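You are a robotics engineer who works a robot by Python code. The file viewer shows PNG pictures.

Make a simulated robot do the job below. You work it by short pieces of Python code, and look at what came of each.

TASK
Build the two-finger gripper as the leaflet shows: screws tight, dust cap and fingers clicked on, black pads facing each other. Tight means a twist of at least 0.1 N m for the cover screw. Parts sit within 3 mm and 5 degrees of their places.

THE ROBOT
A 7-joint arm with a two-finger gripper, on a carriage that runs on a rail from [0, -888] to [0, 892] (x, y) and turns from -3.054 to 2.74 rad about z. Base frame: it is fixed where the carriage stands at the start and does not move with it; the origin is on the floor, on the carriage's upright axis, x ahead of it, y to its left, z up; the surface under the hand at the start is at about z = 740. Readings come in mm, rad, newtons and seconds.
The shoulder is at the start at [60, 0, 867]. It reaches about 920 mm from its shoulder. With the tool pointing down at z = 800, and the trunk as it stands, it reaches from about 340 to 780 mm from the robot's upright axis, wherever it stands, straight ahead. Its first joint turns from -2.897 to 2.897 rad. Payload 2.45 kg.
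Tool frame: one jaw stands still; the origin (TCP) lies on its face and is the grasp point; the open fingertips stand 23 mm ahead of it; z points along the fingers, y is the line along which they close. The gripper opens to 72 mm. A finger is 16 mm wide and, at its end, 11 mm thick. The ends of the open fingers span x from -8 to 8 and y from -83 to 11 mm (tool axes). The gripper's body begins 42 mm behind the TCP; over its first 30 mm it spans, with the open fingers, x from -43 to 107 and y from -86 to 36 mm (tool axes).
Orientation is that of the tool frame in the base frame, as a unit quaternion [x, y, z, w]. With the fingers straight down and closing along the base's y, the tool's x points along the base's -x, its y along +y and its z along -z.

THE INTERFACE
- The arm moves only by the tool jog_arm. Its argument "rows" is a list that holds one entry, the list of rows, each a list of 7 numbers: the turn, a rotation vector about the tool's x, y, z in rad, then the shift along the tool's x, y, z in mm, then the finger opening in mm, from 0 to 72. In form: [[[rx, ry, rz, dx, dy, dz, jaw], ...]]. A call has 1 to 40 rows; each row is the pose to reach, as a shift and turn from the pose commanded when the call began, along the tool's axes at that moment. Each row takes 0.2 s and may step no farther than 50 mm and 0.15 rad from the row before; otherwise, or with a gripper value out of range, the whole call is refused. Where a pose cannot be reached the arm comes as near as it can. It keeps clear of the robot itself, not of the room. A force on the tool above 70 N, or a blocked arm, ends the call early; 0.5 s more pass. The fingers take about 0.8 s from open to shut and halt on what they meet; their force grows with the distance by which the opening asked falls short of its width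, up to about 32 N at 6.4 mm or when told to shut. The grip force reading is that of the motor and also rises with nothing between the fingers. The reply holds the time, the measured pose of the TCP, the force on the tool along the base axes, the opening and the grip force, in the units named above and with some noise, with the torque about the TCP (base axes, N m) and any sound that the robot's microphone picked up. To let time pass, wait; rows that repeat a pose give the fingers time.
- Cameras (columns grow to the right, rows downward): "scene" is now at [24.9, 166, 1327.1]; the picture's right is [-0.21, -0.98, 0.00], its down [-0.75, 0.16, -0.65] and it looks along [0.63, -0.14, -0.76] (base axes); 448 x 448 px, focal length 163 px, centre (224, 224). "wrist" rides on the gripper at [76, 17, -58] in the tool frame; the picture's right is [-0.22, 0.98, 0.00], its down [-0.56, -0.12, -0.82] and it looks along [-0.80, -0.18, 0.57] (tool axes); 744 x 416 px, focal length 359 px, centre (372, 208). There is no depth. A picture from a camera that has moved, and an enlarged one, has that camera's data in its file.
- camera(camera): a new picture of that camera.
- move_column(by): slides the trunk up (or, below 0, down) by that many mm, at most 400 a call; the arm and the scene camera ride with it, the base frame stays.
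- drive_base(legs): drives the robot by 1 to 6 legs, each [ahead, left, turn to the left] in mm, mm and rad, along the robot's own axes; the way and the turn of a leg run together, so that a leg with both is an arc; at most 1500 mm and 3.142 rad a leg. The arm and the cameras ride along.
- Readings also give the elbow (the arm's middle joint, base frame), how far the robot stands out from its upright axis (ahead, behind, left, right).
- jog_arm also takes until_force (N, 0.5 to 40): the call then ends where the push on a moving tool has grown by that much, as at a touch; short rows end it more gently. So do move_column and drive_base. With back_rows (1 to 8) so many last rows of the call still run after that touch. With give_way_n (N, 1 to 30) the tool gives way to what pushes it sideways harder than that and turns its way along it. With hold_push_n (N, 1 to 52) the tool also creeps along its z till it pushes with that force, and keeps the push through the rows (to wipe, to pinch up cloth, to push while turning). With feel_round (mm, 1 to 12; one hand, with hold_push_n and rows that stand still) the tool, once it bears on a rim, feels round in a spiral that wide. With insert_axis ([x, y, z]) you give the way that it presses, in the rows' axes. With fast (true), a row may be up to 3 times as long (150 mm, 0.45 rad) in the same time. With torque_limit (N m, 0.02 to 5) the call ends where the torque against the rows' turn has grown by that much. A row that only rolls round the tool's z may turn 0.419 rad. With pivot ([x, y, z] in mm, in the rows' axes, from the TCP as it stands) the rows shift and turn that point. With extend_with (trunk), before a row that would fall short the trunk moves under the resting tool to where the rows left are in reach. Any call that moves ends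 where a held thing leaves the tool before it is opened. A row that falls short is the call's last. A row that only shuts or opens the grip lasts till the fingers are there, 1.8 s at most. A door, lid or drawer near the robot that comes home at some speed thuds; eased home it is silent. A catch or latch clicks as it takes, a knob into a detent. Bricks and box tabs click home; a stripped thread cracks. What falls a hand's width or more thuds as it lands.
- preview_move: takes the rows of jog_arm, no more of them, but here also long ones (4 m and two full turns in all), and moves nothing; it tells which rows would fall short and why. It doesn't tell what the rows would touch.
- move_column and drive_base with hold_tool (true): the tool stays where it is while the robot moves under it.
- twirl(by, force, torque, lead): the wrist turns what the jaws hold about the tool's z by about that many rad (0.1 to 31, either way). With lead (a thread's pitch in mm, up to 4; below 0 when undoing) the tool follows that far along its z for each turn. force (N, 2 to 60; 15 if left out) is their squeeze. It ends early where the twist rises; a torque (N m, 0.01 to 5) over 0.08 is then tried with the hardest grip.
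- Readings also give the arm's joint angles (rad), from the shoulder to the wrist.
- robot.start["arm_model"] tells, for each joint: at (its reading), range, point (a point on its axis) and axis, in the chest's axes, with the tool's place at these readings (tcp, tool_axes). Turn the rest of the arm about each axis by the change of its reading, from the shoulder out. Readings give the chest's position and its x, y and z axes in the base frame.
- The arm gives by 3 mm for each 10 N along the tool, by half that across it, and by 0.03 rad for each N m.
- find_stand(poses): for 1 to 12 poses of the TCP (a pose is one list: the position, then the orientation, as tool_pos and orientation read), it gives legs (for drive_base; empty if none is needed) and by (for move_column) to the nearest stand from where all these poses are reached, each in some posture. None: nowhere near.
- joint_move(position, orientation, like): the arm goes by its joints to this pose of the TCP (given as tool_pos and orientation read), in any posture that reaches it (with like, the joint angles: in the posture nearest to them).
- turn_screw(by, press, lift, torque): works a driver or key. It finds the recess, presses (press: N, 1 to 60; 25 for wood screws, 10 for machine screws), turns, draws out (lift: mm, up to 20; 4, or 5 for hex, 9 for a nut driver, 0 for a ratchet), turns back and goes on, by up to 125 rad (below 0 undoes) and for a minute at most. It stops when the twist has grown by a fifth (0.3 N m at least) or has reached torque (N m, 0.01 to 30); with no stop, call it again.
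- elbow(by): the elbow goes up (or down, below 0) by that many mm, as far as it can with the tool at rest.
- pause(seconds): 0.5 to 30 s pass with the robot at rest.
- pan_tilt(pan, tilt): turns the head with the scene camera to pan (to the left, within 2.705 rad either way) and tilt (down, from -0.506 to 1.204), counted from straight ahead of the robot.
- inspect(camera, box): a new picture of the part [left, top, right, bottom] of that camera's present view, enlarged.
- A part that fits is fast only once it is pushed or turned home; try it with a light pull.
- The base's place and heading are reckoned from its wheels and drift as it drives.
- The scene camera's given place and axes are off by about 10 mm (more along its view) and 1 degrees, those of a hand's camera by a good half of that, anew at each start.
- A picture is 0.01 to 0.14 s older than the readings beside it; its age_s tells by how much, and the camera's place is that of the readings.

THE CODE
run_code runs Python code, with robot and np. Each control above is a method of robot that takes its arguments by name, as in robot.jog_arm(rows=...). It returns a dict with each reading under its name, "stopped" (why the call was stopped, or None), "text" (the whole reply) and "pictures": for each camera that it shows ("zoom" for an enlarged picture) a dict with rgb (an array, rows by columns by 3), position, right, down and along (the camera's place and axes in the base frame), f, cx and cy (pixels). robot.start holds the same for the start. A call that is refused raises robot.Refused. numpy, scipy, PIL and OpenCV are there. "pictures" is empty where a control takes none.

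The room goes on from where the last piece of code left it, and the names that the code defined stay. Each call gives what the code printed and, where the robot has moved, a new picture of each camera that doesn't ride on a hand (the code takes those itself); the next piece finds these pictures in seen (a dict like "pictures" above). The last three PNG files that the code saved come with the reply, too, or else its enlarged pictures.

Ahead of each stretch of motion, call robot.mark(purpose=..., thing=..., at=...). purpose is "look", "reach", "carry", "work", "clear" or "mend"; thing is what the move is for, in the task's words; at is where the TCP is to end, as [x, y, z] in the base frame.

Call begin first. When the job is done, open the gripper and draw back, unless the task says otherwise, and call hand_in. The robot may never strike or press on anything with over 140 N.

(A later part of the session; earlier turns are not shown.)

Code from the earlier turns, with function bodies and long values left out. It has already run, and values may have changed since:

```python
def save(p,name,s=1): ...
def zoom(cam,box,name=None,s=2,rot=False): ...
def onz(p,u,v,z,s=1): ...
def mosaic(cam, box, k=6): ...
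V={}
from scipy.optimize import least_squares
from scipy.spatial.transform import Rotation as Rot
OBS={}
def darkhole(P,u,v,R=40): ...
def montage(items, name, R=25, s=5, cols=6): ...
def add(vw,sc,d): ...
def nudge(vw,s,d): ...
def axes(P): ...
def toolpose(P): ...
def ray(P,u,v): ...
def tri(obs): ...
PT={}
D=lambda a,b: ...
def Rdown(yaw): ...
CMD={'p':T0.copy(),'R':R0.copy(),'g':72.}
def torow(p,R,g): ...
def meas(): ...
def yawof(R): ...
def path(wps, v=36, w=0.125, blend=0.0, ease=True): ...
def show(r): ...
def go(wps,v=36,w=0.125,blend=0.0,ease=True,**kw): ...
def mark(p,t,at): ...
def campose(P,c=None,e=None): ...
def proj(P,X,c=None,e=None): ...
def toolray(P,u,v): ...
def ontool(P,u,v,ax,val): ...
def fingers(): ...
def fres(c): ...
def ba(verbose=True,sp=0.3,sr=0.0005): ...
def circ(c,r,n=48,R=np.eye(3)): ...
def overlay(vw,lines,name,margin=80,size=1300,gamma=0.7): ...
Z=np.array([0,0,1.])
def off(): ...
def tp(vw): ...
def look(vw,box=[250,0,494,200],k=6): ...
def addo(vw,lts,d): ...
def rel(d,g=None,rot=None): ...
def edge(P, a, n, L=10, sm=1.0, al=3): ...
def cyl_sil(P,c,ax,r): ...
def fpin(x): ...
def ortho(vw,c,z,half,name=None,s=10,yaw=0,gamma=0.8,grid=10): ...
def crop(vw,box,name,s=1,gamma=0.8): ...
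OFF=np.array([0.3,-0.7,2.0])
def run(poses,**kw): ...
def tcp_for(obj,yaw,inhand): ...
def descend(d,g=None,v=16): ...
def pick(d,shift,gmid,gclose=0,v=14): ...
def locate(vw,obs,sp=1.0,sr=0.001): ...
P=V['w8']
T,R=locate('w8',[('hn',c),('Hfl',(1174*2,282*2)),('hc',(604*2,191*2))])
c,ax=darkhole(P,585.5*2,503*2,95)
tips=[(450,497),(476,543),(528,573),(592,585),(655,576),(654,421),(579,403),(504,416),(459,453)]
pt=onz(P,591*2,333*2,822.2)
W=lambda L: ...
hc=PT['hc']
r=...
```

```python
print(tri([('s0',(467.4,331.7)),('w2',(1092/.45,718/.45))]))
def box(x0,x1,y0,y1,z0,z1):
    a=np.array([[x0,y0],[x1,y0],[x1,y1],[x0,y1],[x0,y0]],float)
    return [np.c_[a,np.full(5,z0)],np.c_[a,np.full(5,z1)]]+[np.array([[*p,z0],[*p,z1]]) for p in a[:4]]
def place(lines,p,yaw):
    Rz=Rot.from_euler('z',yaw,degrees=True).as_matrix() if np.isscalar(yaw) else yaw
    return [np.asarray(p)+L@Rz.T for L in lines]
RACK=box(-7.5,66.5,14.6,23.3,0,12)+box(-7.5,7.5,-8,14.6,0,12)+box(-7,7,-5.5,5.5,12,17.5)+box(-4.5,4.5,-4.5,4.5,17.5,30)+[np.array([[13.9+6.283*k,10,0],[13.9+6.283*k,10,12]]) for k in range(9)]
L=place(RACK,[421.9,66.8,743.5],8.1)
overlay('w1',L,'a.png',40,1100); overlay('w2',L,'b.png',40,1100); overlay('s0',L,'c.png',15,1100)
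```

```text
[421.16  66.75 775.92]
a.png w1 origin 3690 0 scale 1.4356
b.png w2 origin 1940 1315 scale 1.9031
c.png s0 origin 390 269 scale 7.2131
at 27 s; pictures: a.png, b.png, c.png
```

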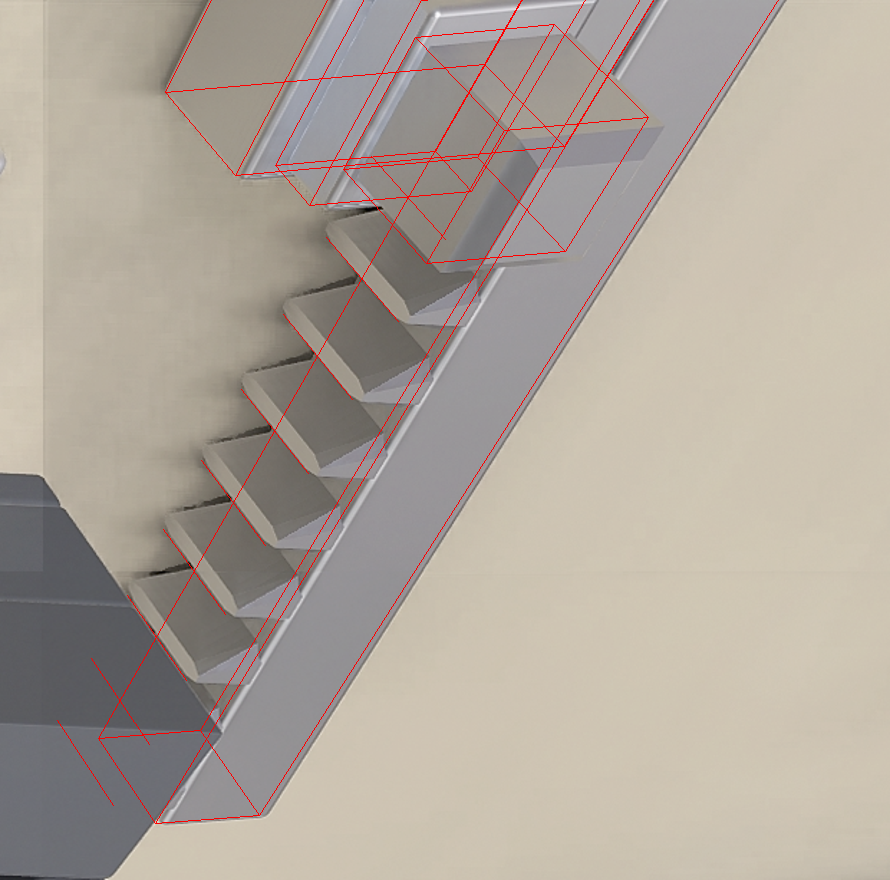

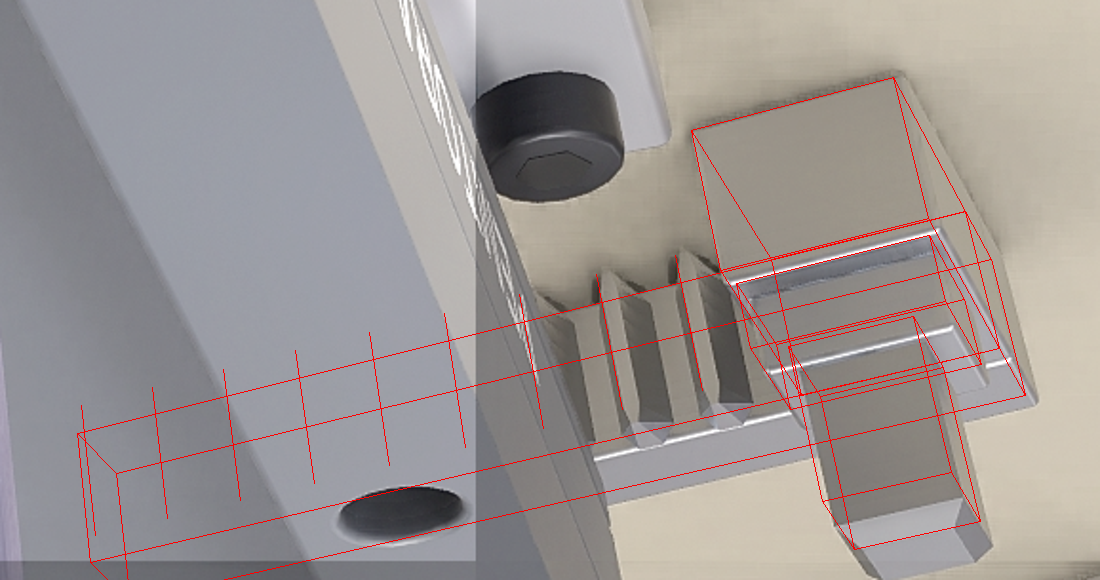

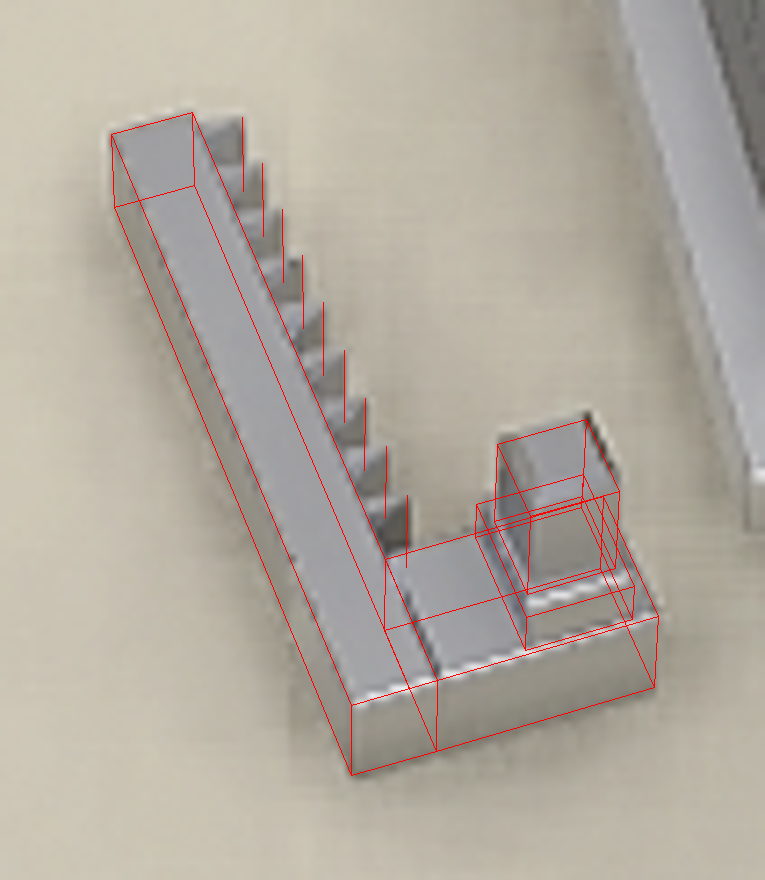

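```python
RACK=box(-8,66.8,14.6,23.5,0,12.6)+box(-8,8,-8,14.6,0,12.6)+box(-6.5,6.5,-5,5,12.6,19.3)+box(-4.5,4.5,-4.5,4.5,19.3,31)+box(-3.2,3.2,-3.2,3.2,32.5,32.5)[:1]+[np.array([[14.0+6.283*k,10,0],[14.0+6.283*k,10,12]]) for k in range(9)]
OFF=np.array([0.2,0.3,2.0])
mark('clear','gear',CMD['p']+40*Z)
rb=np.array([421.5,66.8,743.5]); yb=8.1-90
first=[rel([0,0,-0.5],30),rel([0,1.2,-1],33),rel([0,2.5,-7],33),rel([0,2.5,-22],33),rel([0,2.5,-40],33)]
run(first)
mark('reach','rack',tcp_for(rb,yb,[0,-4.3,44]))
hov=tcp_for(rb,yb,[0,-7,72])
r=go([([440,48,858],-55,22),(hov-OFF,yb,18)],blend=1.0)
look('w10',[130,0,744,270]); save(V['w10'],'a.png',0.4)
overlay('w10',place(RACK,rb,8.1),'b.png',60,1500)
```

```text
t=28.1 stop=None meas=[477.71  -6.02 858.1 ] yaw=-14.99 tilt=[5.12 4.4 ] cmd=[478.46  -5.32 857.2 ] rd=[475.9, -4.3, 857.1] F=[0.8, 1.6, -0.2] M=[-0.02, 0.02, 0.02] gap=32.7 gf=0.1
    ["joints allow a turn about the tool's z of: [5.236, -3.665]"]
t=30.8 stop=None meas=[428.55  68.63 813.73] yaw=-81.80 tilt=[ 0.75 -5.56] cmd=[428.23  67.49 813.5 ] rd=[428.7, 69.1, 811.8] F=[-0.6, 0.3, -0.6] M=[0.01, -0.01, 0.01] gap=18.4 gf=0.0
    ["joints allow a turn about the tool's z of: [4.014, -5.236]"]
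b.png w10 origin 979 0 scale 0.9259
at 31 s; pictures: scene, a.png, b.png
```

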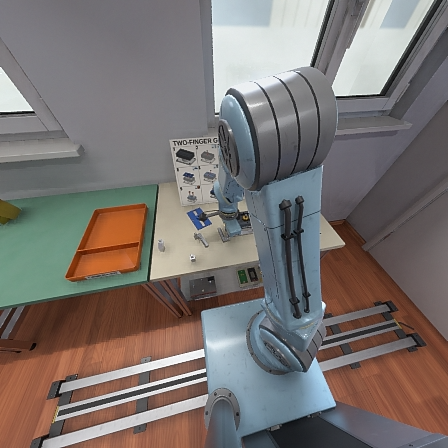

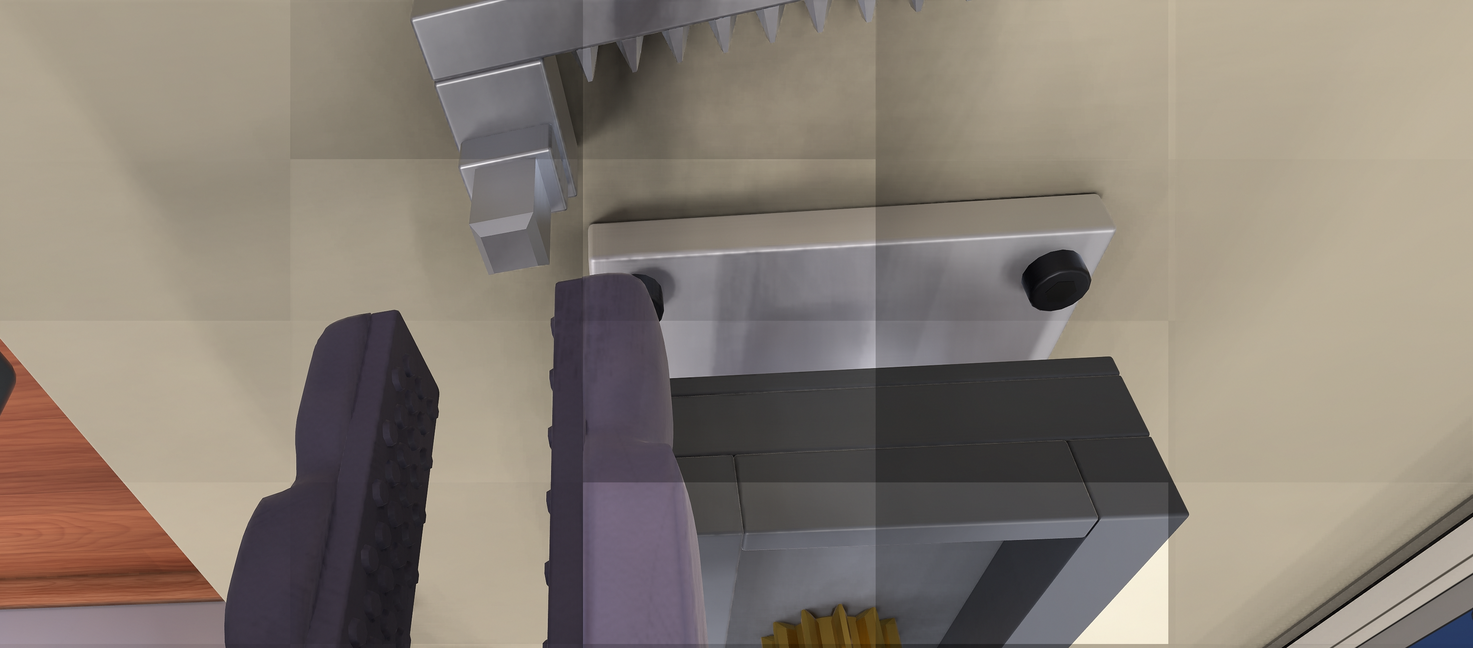

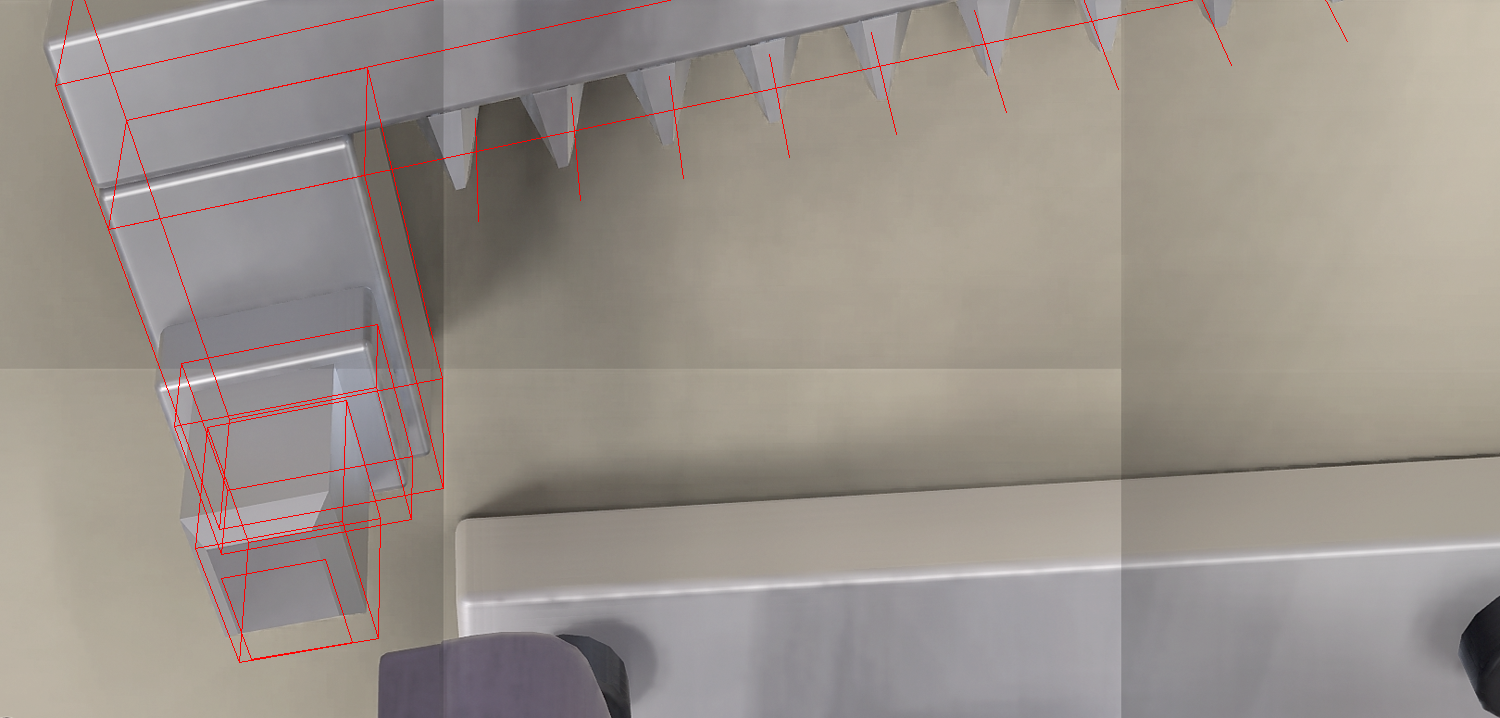

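```python
addo('w10',(979,0,0.9259),dict(Bnl=(461,607),rb1=(47,47),rb2=(432,455),rbp=(280,583)))
add('w10',0.4,dict(Hfl=(1189.5,515)))
addo('w1',(3690,0,1.4356),dict(rb2=(240,180)))
addo('w2',(1940,1315,1.9031),dict(rb1=(1040,402),rb2=(727,284)))
addo('s0',(390,269,7.2131),dict(rb1=(351,706)))
add('w8',0.5,dict(hn=(434.3,35.3),Hfl=(1174,282)))
ba(1,1.0,0.0015); fingers()
print(PT['rb1'],PT['rb2'],PT['hc'],D('Hfl','Hfr'),D('Hfr','Hnr'),D('hf','hn'))
montage([(v,k,uv) for (v,k),uv in OBS.items() if v in('w10','w8','w5')],'a.png',80,2,5)
overlay('w10',place(RACK,rb,8.1),'b.png',60,1500)
```

```text
cost 57.070770577705446 153
[  1.41   0.72  -0.14   3.35   7.37  -2.05  -0.63   0.01  18.51   3.11  -7.99 -19.12] 
 [0.47 0.39 0.8  1.16 2.78 1.98 1.78 1.26 2.35 1.59 2.43 2.55]
s0 [0. 0. 0. 0. 0. 0.] rms 0.26 worst pin 0.7
w0 [-0.14  0.42  1.09 -0.5  -0.97  0.89] rms 0.41 worst K7 2.2
w1 [ 0.06 -0.34  0.25  0.49 -0.46  0.11] rms 0.54 worst K5 2.0
w10 [ 0.11 -0.89  0.52 -0.01 -0.77 -0.45] rms 0.47 worst Bnl 1.0
w2 [ 0.67  0.48 -1.52 -1.23 -0.12 -0.02] rms 0.64 worst Bnr 1.9
w3 [-0.27  0.22 -0.36 -0.22  0.19  0.1 ] rms 0.99 worst K7 1.5
w4 [-1.49 -0.18 -0.06 -0.1   0.63 -0.27] rms 0.42 worst hc 0.9
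w5 [ 0.48  1.26 -0.2  -0.12  0.26  0.52] rms 0.32 worst hn 0.6
w8 [ 0.31 -0.92  0.13  0.14 -0.48 -1.2 ] rms 0.42 worst hn 0.6
[ 75.41  18.31 -58.67]
[ 8.    0.89 22.3 ] [  8.   -72.84  22.63] [ -8.   -73.48  23.13]
[  8.   -40.05  22.34] [ -8.   -40.59  23.2 ]
[  8.   -23.66  22.31] [ -8.   -24.27  23.02]
[410.21  89.63 755.18] [430.18  61.04 755.33] [475.75 -18.98 794.15] 123.52924270021921 71.65198981173792 59.98363499804627
b.png w10 origin 971 0 scale 0.9248
at 31 s; pictures: a.png, b.png
```

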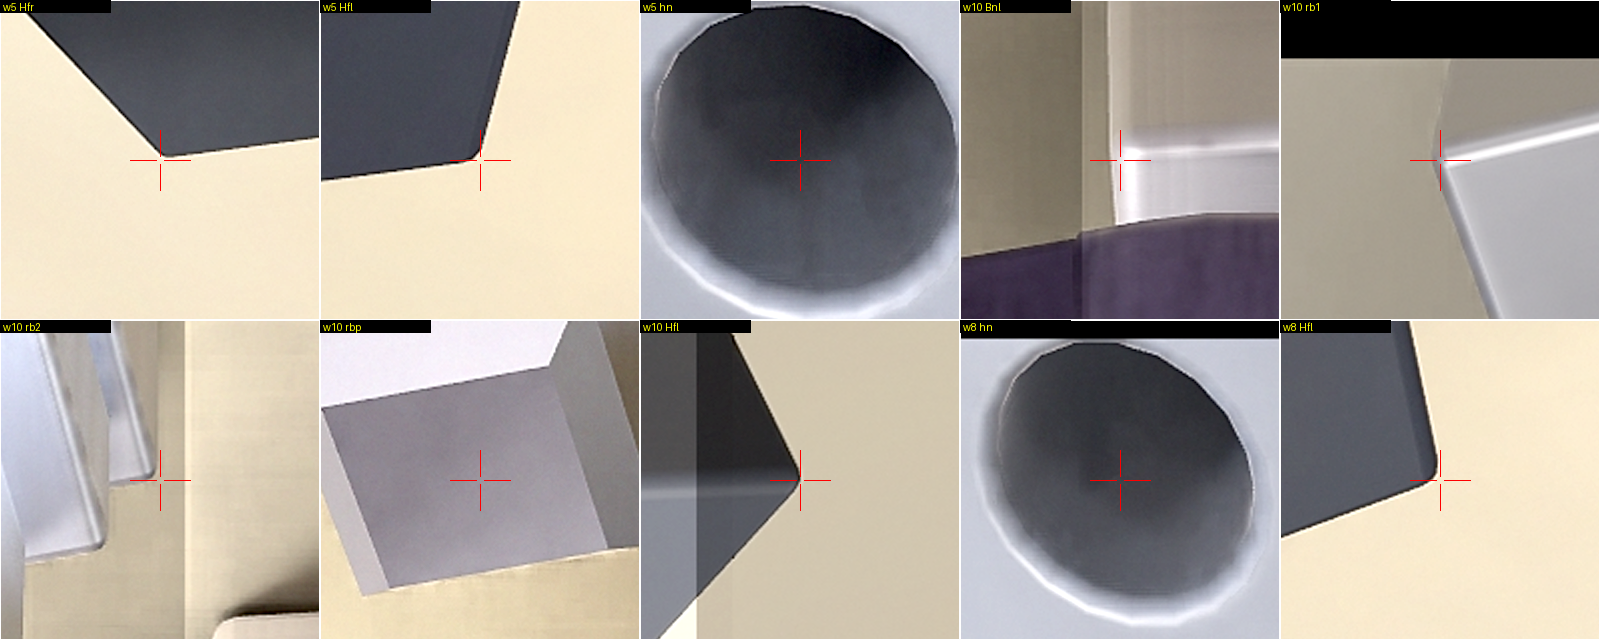

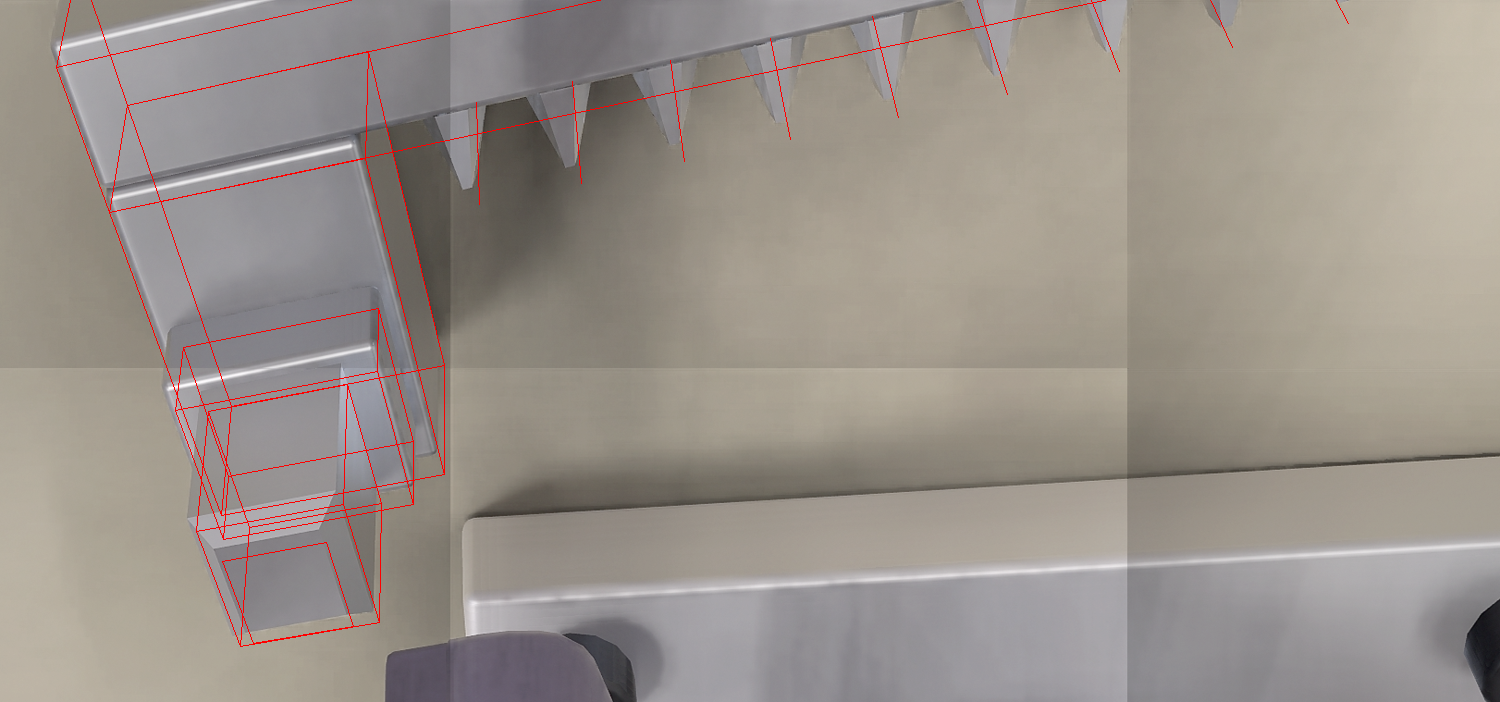

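```python
nudge('w10',2,dict(rbp=(-12,-3)))
T,R=tp('w10'); ZT=742.6
print(PT['c1'][2],PT['gear'][2],PT['Hfl'][2],PT['hn'],PT['hf'],PT['Hfl'],PT['Hfr'],PT['Hnl'],PT['Hnr'])
Rz=Rot.from_euler('z',8.1,degrees=True).as_matrix()
print(onz(V['w10'],*OBS[('w10','rbp')],ZT+32.7), PT['rb1']-Rz@[-8,23.5,12.6],PT['rb2']-Rz@[8,-8,12.6])
rb=np.array([421.2,67.7,ZT]); print((rb-T)@R,T,R[:2,2]*1e3,yawof(R))
overlay('w10',place(RACK,rb,8.1),'b.png',60,1500)
```

```text
746.8398356234139 754.5039508423264 807.9029967290983 [445.97 -18.9  807.92] [505.95 -18.95 807.93] [511.67  42.82 807.9 ] [511.64 -80.71 807.91] [440.04  42.76 807.94] [439.99 -80.57 807.94]
[421.09  67.27 775.3 ] [421.44  67.49 742.58] [421.14  67.83 742.73]
[ 1.43 -7.45 71.63] [428.67  67.74 814.25] [ 1.52 -5.57] -81.82825630662713
b.png w10 origin 964 0 scale 0.9236
at 31 s; pictures: b.png
```

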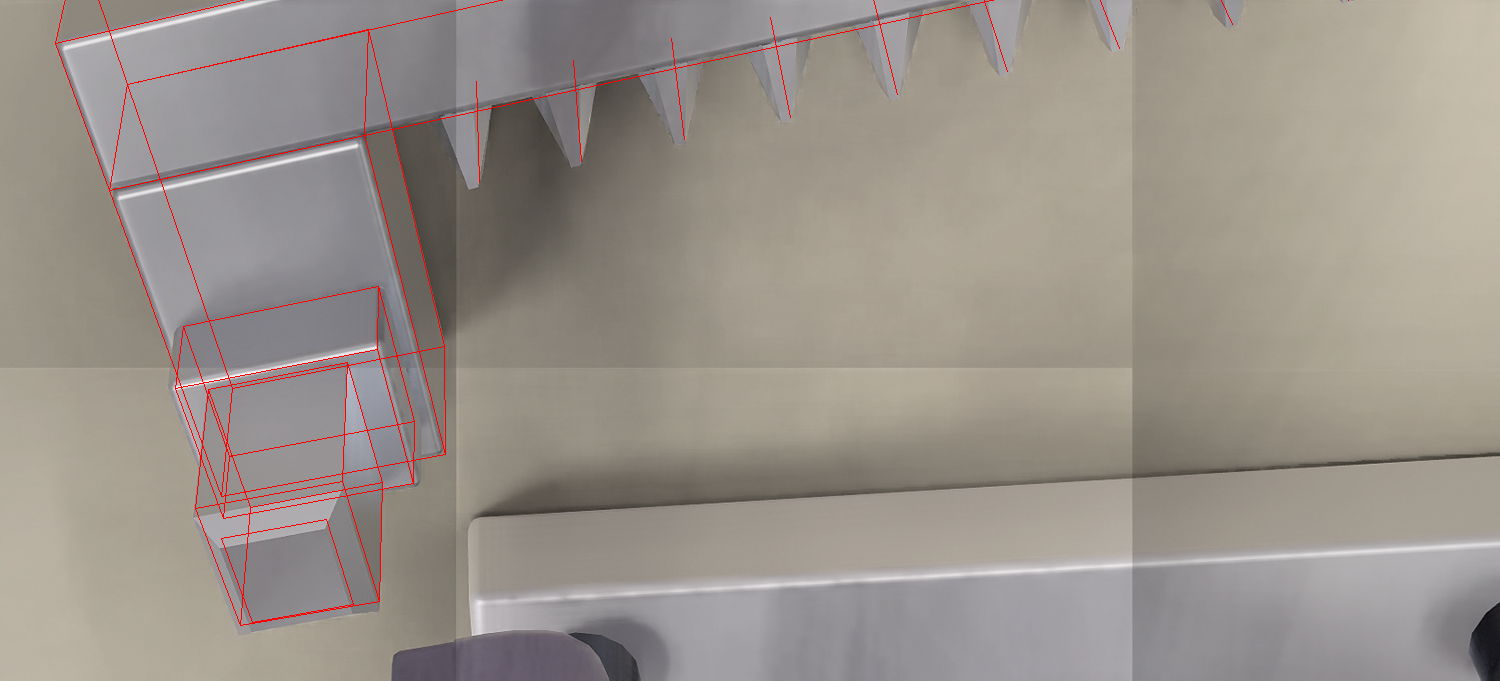

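```python
OFF=np.array([0.2,0.5,1.5])
r=pick([1.0,-1.0,26.8],-2.3,13)
look('w11',[220,0,744,230])
hc=PT['hc'].copy(); HC=np.array([475.85,-18.95,794.15])
if 7<r['finger_gap']<10:
    tb=HC+[0,-42.2,0]
    mark('carry','rack',tcp_for(tb,0,[0,-4.1,44]))
    hov=tcp_for(tb+19*Z,0,[0,-4.1,44]); p0=CMD['p'].copy()
    r=go([(p0+25*Z,None,None,20),(p0+[0,0,82],yb+4,None),(hov+[0,0,20]-OFF,0,None),(hov-OFF,0,None,14)],blend=0.8)
    look('w12',[130,0,744,270]); save(V['w12'],'b.png',0.45)
save(V['w11'],'a.png',0.4)
```

```text
t=32.7 stop=None meas=[424.48  69.22 787.18] yaw=-81.84 tilt=[ 0.32 -2.37] cmd=[424.82  68.01 786.7 ] rd=[423.4, 70.2, 786.7] F=[-0.4, 1.2, 0.2] M=[-0.03, 0.01, -0.03] gap=8.4 gf=31.6
    ["joints allow a turn about the tool's z of: [4.014, -5.236]"]
t=36.5 stop=None meas=[475.85 -58.03 856.78] yaw=-0.11 tilt=[-0.26  0.17] cmd=[475.65 -57.55 855.65] rd=[474.8, -56.2, 855.2] F=[-0.4, 1.1, -1.3] M=[-0.03, -0.06, -0.01] gap=8.4 gf=31.9
    ["joints allow a turn about the tool's z of: [5.76, -3.316]"]
at 37 s; pictures: scene, b.png, a.png
```

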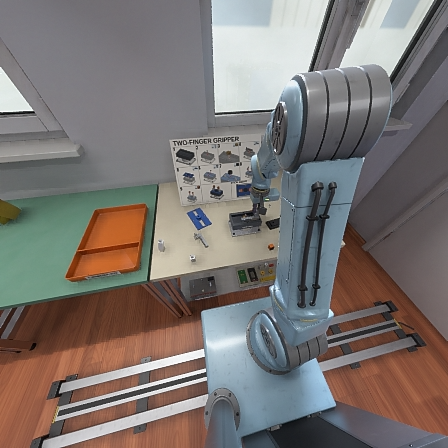

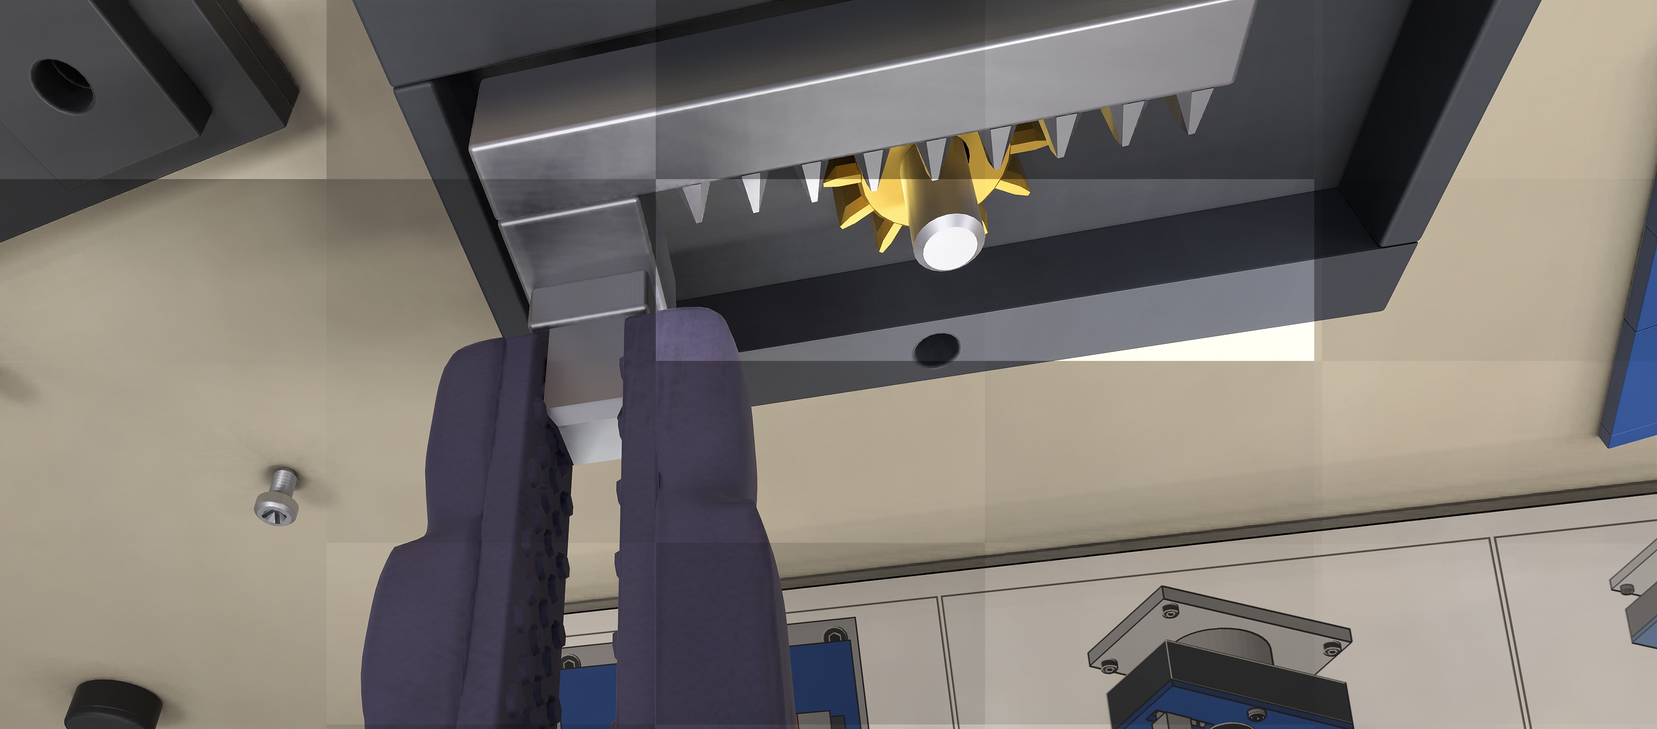

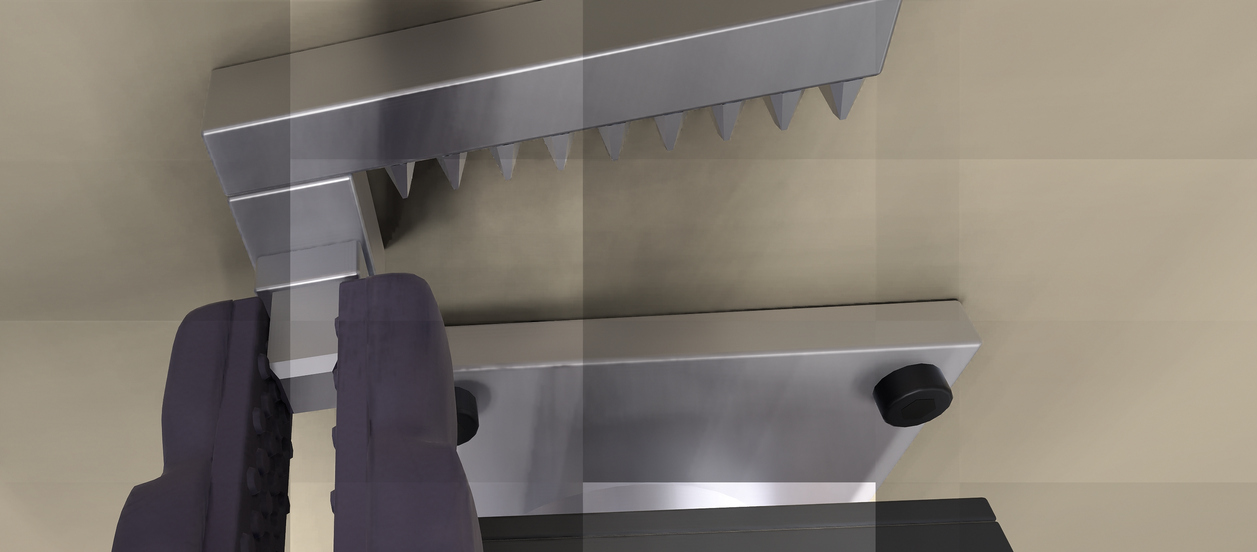

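```python
P=V['w12']; s_=0.45
T,R=locate('w12',[('hf',(937/s_,350/s_)),('Hfl',(1384/s_,310.5/s_)),('K3',(285/s_,127/s_))])
def fitobj(vw,pts,p0,yaw0,sz=1.0,st=0.003):
    P=V[vw]; M=np.array([a for a,_ in pts],float); uv=np.array([b for _,b in pts],float)
    RR=lambda x: Rot.from_rotvec([x[3],x[4],0]).as_matrix()@Rot.from_euler('z',x[5],degrees=True).as_matrix()
    s=least_squares(lambda x:np.r_[((proj(P,x[:3]+M@RR(x).T)-uv)/2).ravel(),(x[2]-p0[2])/sz,x[3:5]/st],np.r_[p0,0,0,yaw0],x_scale='jac')
    print('obj',s.x[:3],'tilt mrad',s.x[3:5]*1e3,'yaw',round(s.x[5],2),'res',s.fun[:-3]*2); return s.x[:3],RR(s.x)
A=lambda u,v:(u/s_,v/s_)
p,Ro=fitobj('w12',[((-8,23.5,12.6),A(470,150)),((66.8,14.6,12.6),A(1235,83)),((-8,23.5,0),A(481,78)),((13.9,9.7,12.3),A(700,222)),((13.9+50.26,9.7,12.3),A(1191.5,134)),((13.9+25.13,9.7,12.3),A(935,180)),((-6.5,5,19.3),A(529,327)),((6.5,5,19.3),A(646,306))],tb+19*Z,90)
print(p-HC,(p-T)@R)
gt=[(824,185),(841,227),(881,252),(1029,192)]
X=np.array([onz(P,*A(u,v),HC[2]+11.9)-HC for u,v in gt]); print(X,np.degrees(np.arctan2(X[:,1],X[:,0])))
print('pin',onz(P,*A(950,248),821.3)-HC)
print('wall',onz(P,*A(433,80),807.9)-HC,onz(P,*A(1381,247),807.9)-HC,onz(P,*A(1339,187),HC[2])-HC,onz(P,*A(770,2),807.9)-HC)
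HOUS=place(box(-23.9,23.9,-56.7,56.7,0,13.8)+box(-35.85,35.85,-61.7,61.7,13.8,13.8)[:1]+[circ([30,0,13.8],3.25),circ([-30,0,13.8],3.25),circ([0,0,27.2],3)],HC,0)
overlay('w12',place(RACK,p,Ro)+HOUS,'b.png',30,1700)
```

```text
w12 e [-0.08  0.52  0.07  0.62 -0.22  1.26] res [-2.49  2.13  1.01 -1.34  0.86 -0.22]
obj [475.19 -61.41 811.25] tilt mrad [1.86 2.04] yaw 89.52 res [-5.53 -7.02 -2.08  2.01 -2.31  6.42  3.46 -1.55  0.12 -0.39  3.6  -1.47  6.81 -1.38 -3.36  4.01]
[ -0.66 -42.46  17.1 ] [ 0.61 -4.07 45.6 ]
[[  0.3  -14.07  11.9 ]
 [  7.01 -12.32  11.9 ]
 [ 12.14  -7.27  11.9 ]
 [  6.88  11.37  11.9 ]] [-88.78 -60.36 -30.92  58.82]
pin [ 1.09 -1.24 27.15]
wall [-23.79 -56.38  13.75] [24.02 57.19 13.75] [24.33 57.38  0.  ] [-24.07 -18.23  13.75]
b.png w12 origin 723 0 scale 0.5741
at 37 s; pictures: b.png
```

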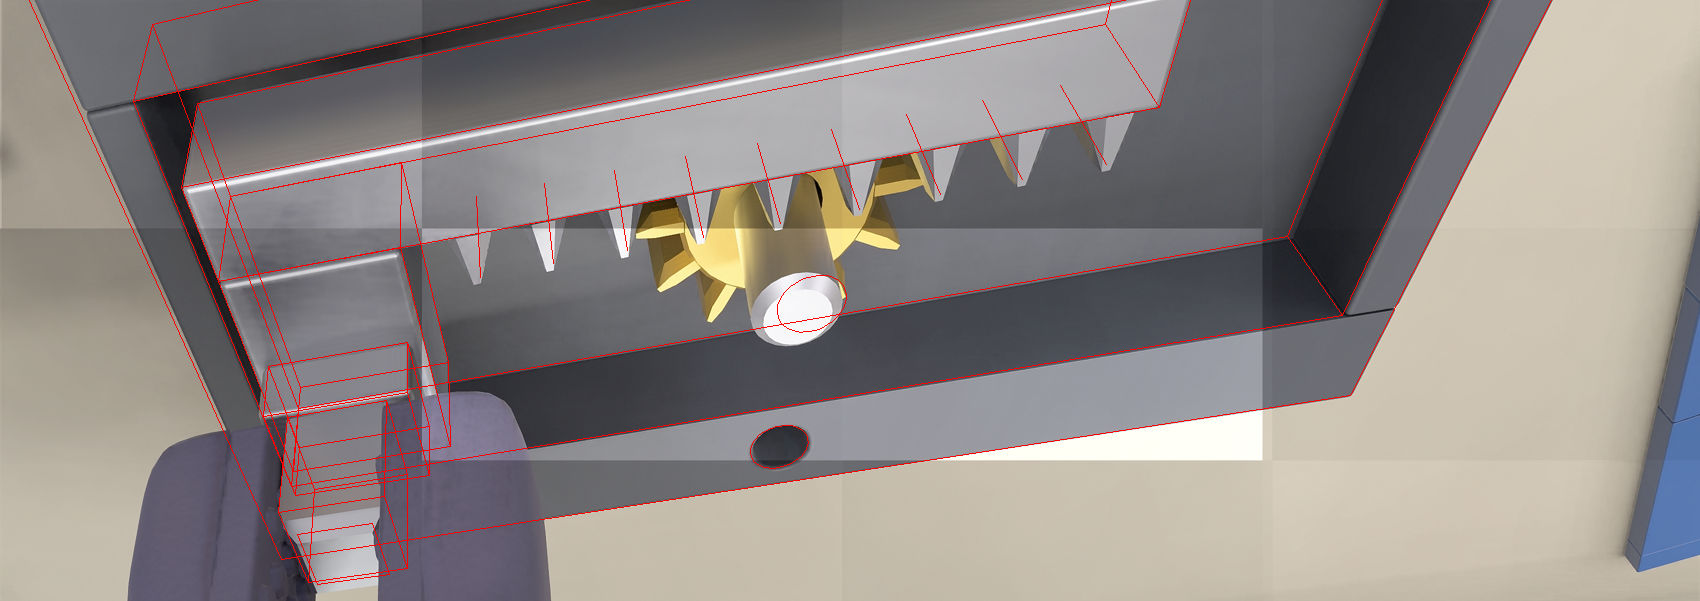

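```python
def wrel(d,dyaw=0,g=None): return (CMD['p']+np.array(d,float),Rot.from_euler('z',dyaw,degrees=True).as_matrix()@CMD['R'],CMD['g'] if g is None else g)
r=run([wrel([1.0,0.2,-z],0.4) for z in [0.5,1.5,3,4.5,6,8,10.5,13,15.3,17,18.3,19.3]],until_force=5)
look('w13',[130,0,744,270]); save(V['w13'],'a.png',0.45)
```

```text
t=39.7 stop=stopped in row 12: the force on the tool changed by as much as was asked; the commanded pose now lies on the row's line, as far along as the tool got meas=[477.9  -55.32 839.97] yaw=0.45 tilt=[-0.44 -0.19] cmd=[476.65 -57.35 836.35] rd=[475.0, -55.5, 839.0] F=[-0.1, 0.1, 0.9] M=[-0.03, -0.02, -0.01] gap=8.4 gf=31.9
    ["joints allow a turn about the tool's z of: [5.76, -3.316]", "stopped in row 12: the force on the tool changed by as much as was asked; the commanded pose now lies on the row's line, as far along as the tool got"]
   CMD-> [476.65 -57.35 838.47] 0.4
at 40 s; pictures: scene, a.png
```

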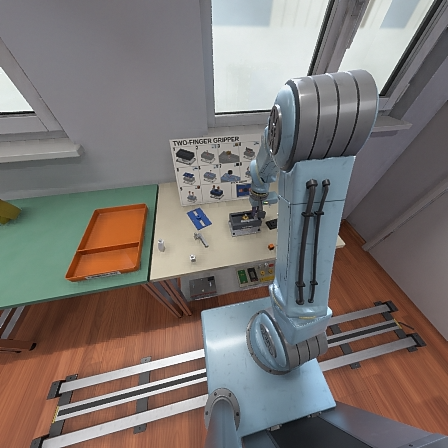

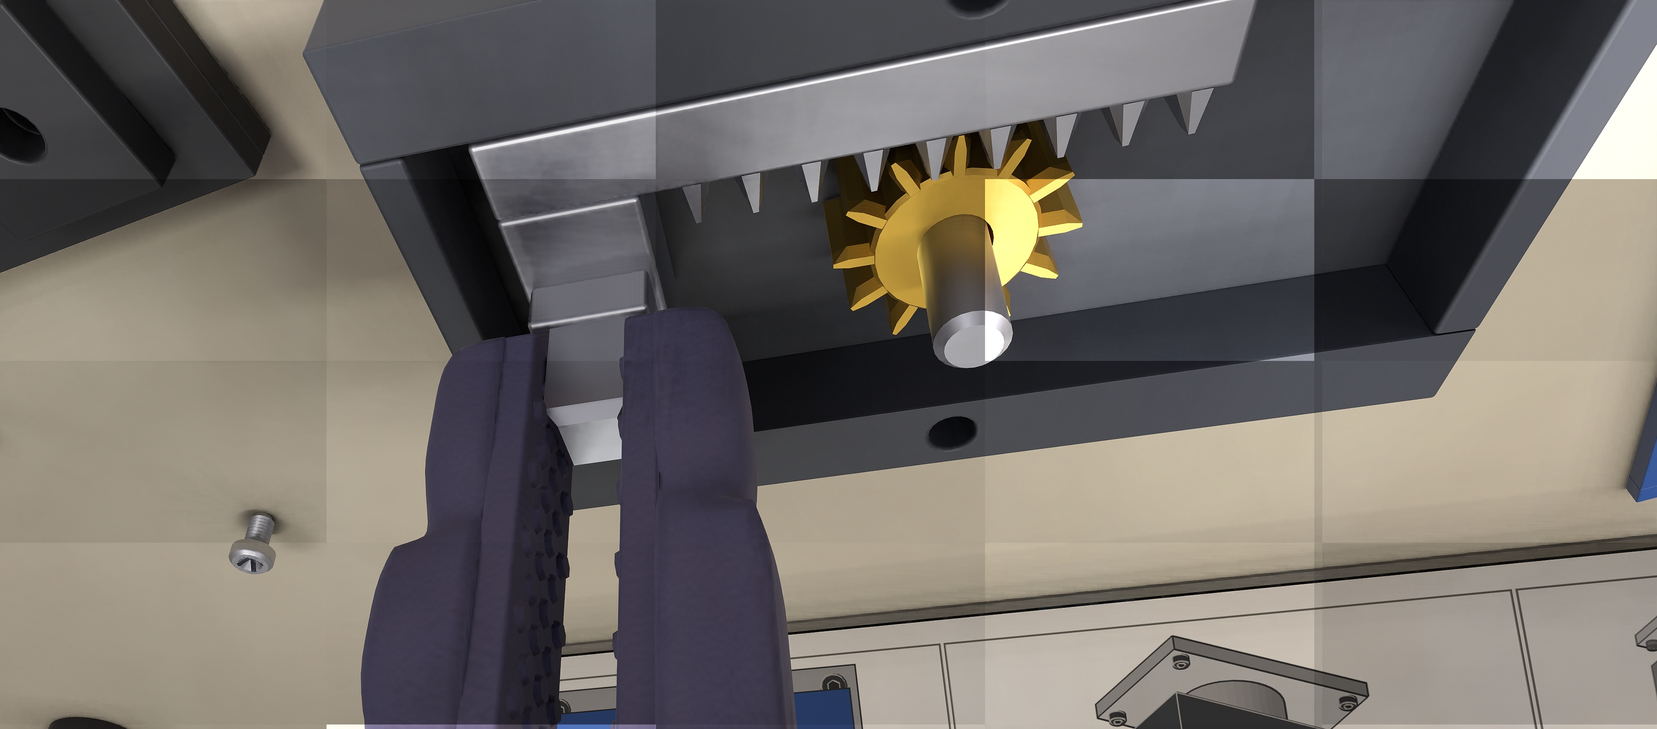

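```python
B=lambda u,v:(250+u/7,275+v/7)
ra,Ra=fitobj('s0',[((-8,23.5,12.6),B(360,286)),((66.8,23.5,12.6),B(700,810)),((66.8,14.6,12.6),B(621,850)),((-8,-8,12.6),B(80,420)),((8,-8,12.6),B(146,524)),((0,0,32.7),B(152,313))],[460,195,ZT],200,0.01,0.0001)
ya=np.degrees(np.arctan2(Ra[1,0],Ra[0,0]))%360-270; print(ya)
assert abs(ya+70)<3
mark('clear','rack',CMD['p']+25*Z)
run([rel([0,0,0],14),rel([0,1.2,-0.5],18),rel([0,2.5,-7],18),rel([0,4,-20],18),rel([0,10,-28],18)])
mark('reach','second rack',tcp_for(ra,ya,[0,-4.3,44]))
hov=tcp_for(ra,ya,[0,-7,72])
r=go([([466,120,858],-50,18),(hov+[0,-5,12]-OFF,ya+2,18),(hov-OFF,ya,18,20)],blend=0.9)
look('w14',[0,0,500,270]); save(V['w14'],'a.png',0.5)
overlay('w14',place(RACK,ra,Ra),'b.png',60,1500)
```

```text
obj [456.93 197.46 742.6 ] tilt mrad [-0.  0.] yaw 200.47 res [-0.35 -0.24  0.46  0.22  0.04  0.36 -0.58 -0.84 -0.3   0.15  0.69  0.25]
-69.52987099244339
t=41.3 stop=None meas=[476.87 -47.02 866.55] yaw=0.38 tilt=[-0.7  -0.41] cmd=[476.58 -47.35 866.47] rd=[474.3, -46.1, 865.0] F=[-0.4, 0.1, 0.1] M=[0.01, 0.0, 0.02] gap=18.4 gf=0.2
    ["joints allow a turn about the tool's z of: [5.585, -3.316]"]
t=44.2 stop=None meas=[464.66 198.19 814.28] yaw=-69.44 tilt=[ 3.06 -3.19] cmd=[463.29 199.41 813.1 ] rd=[463.4, 199.7, 812.1] F=[0.5, -0.2, 0.2] M=[0.02, -0.02, 0.03] gap=18.4 gf=0.0
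    ["joints allow a turn about the tool's z of: [3.84, -5.061]"]
b.png w14 origin 1151 67 scale 1.2744
at 44 s; pictures: scene, a.png, b.png
```

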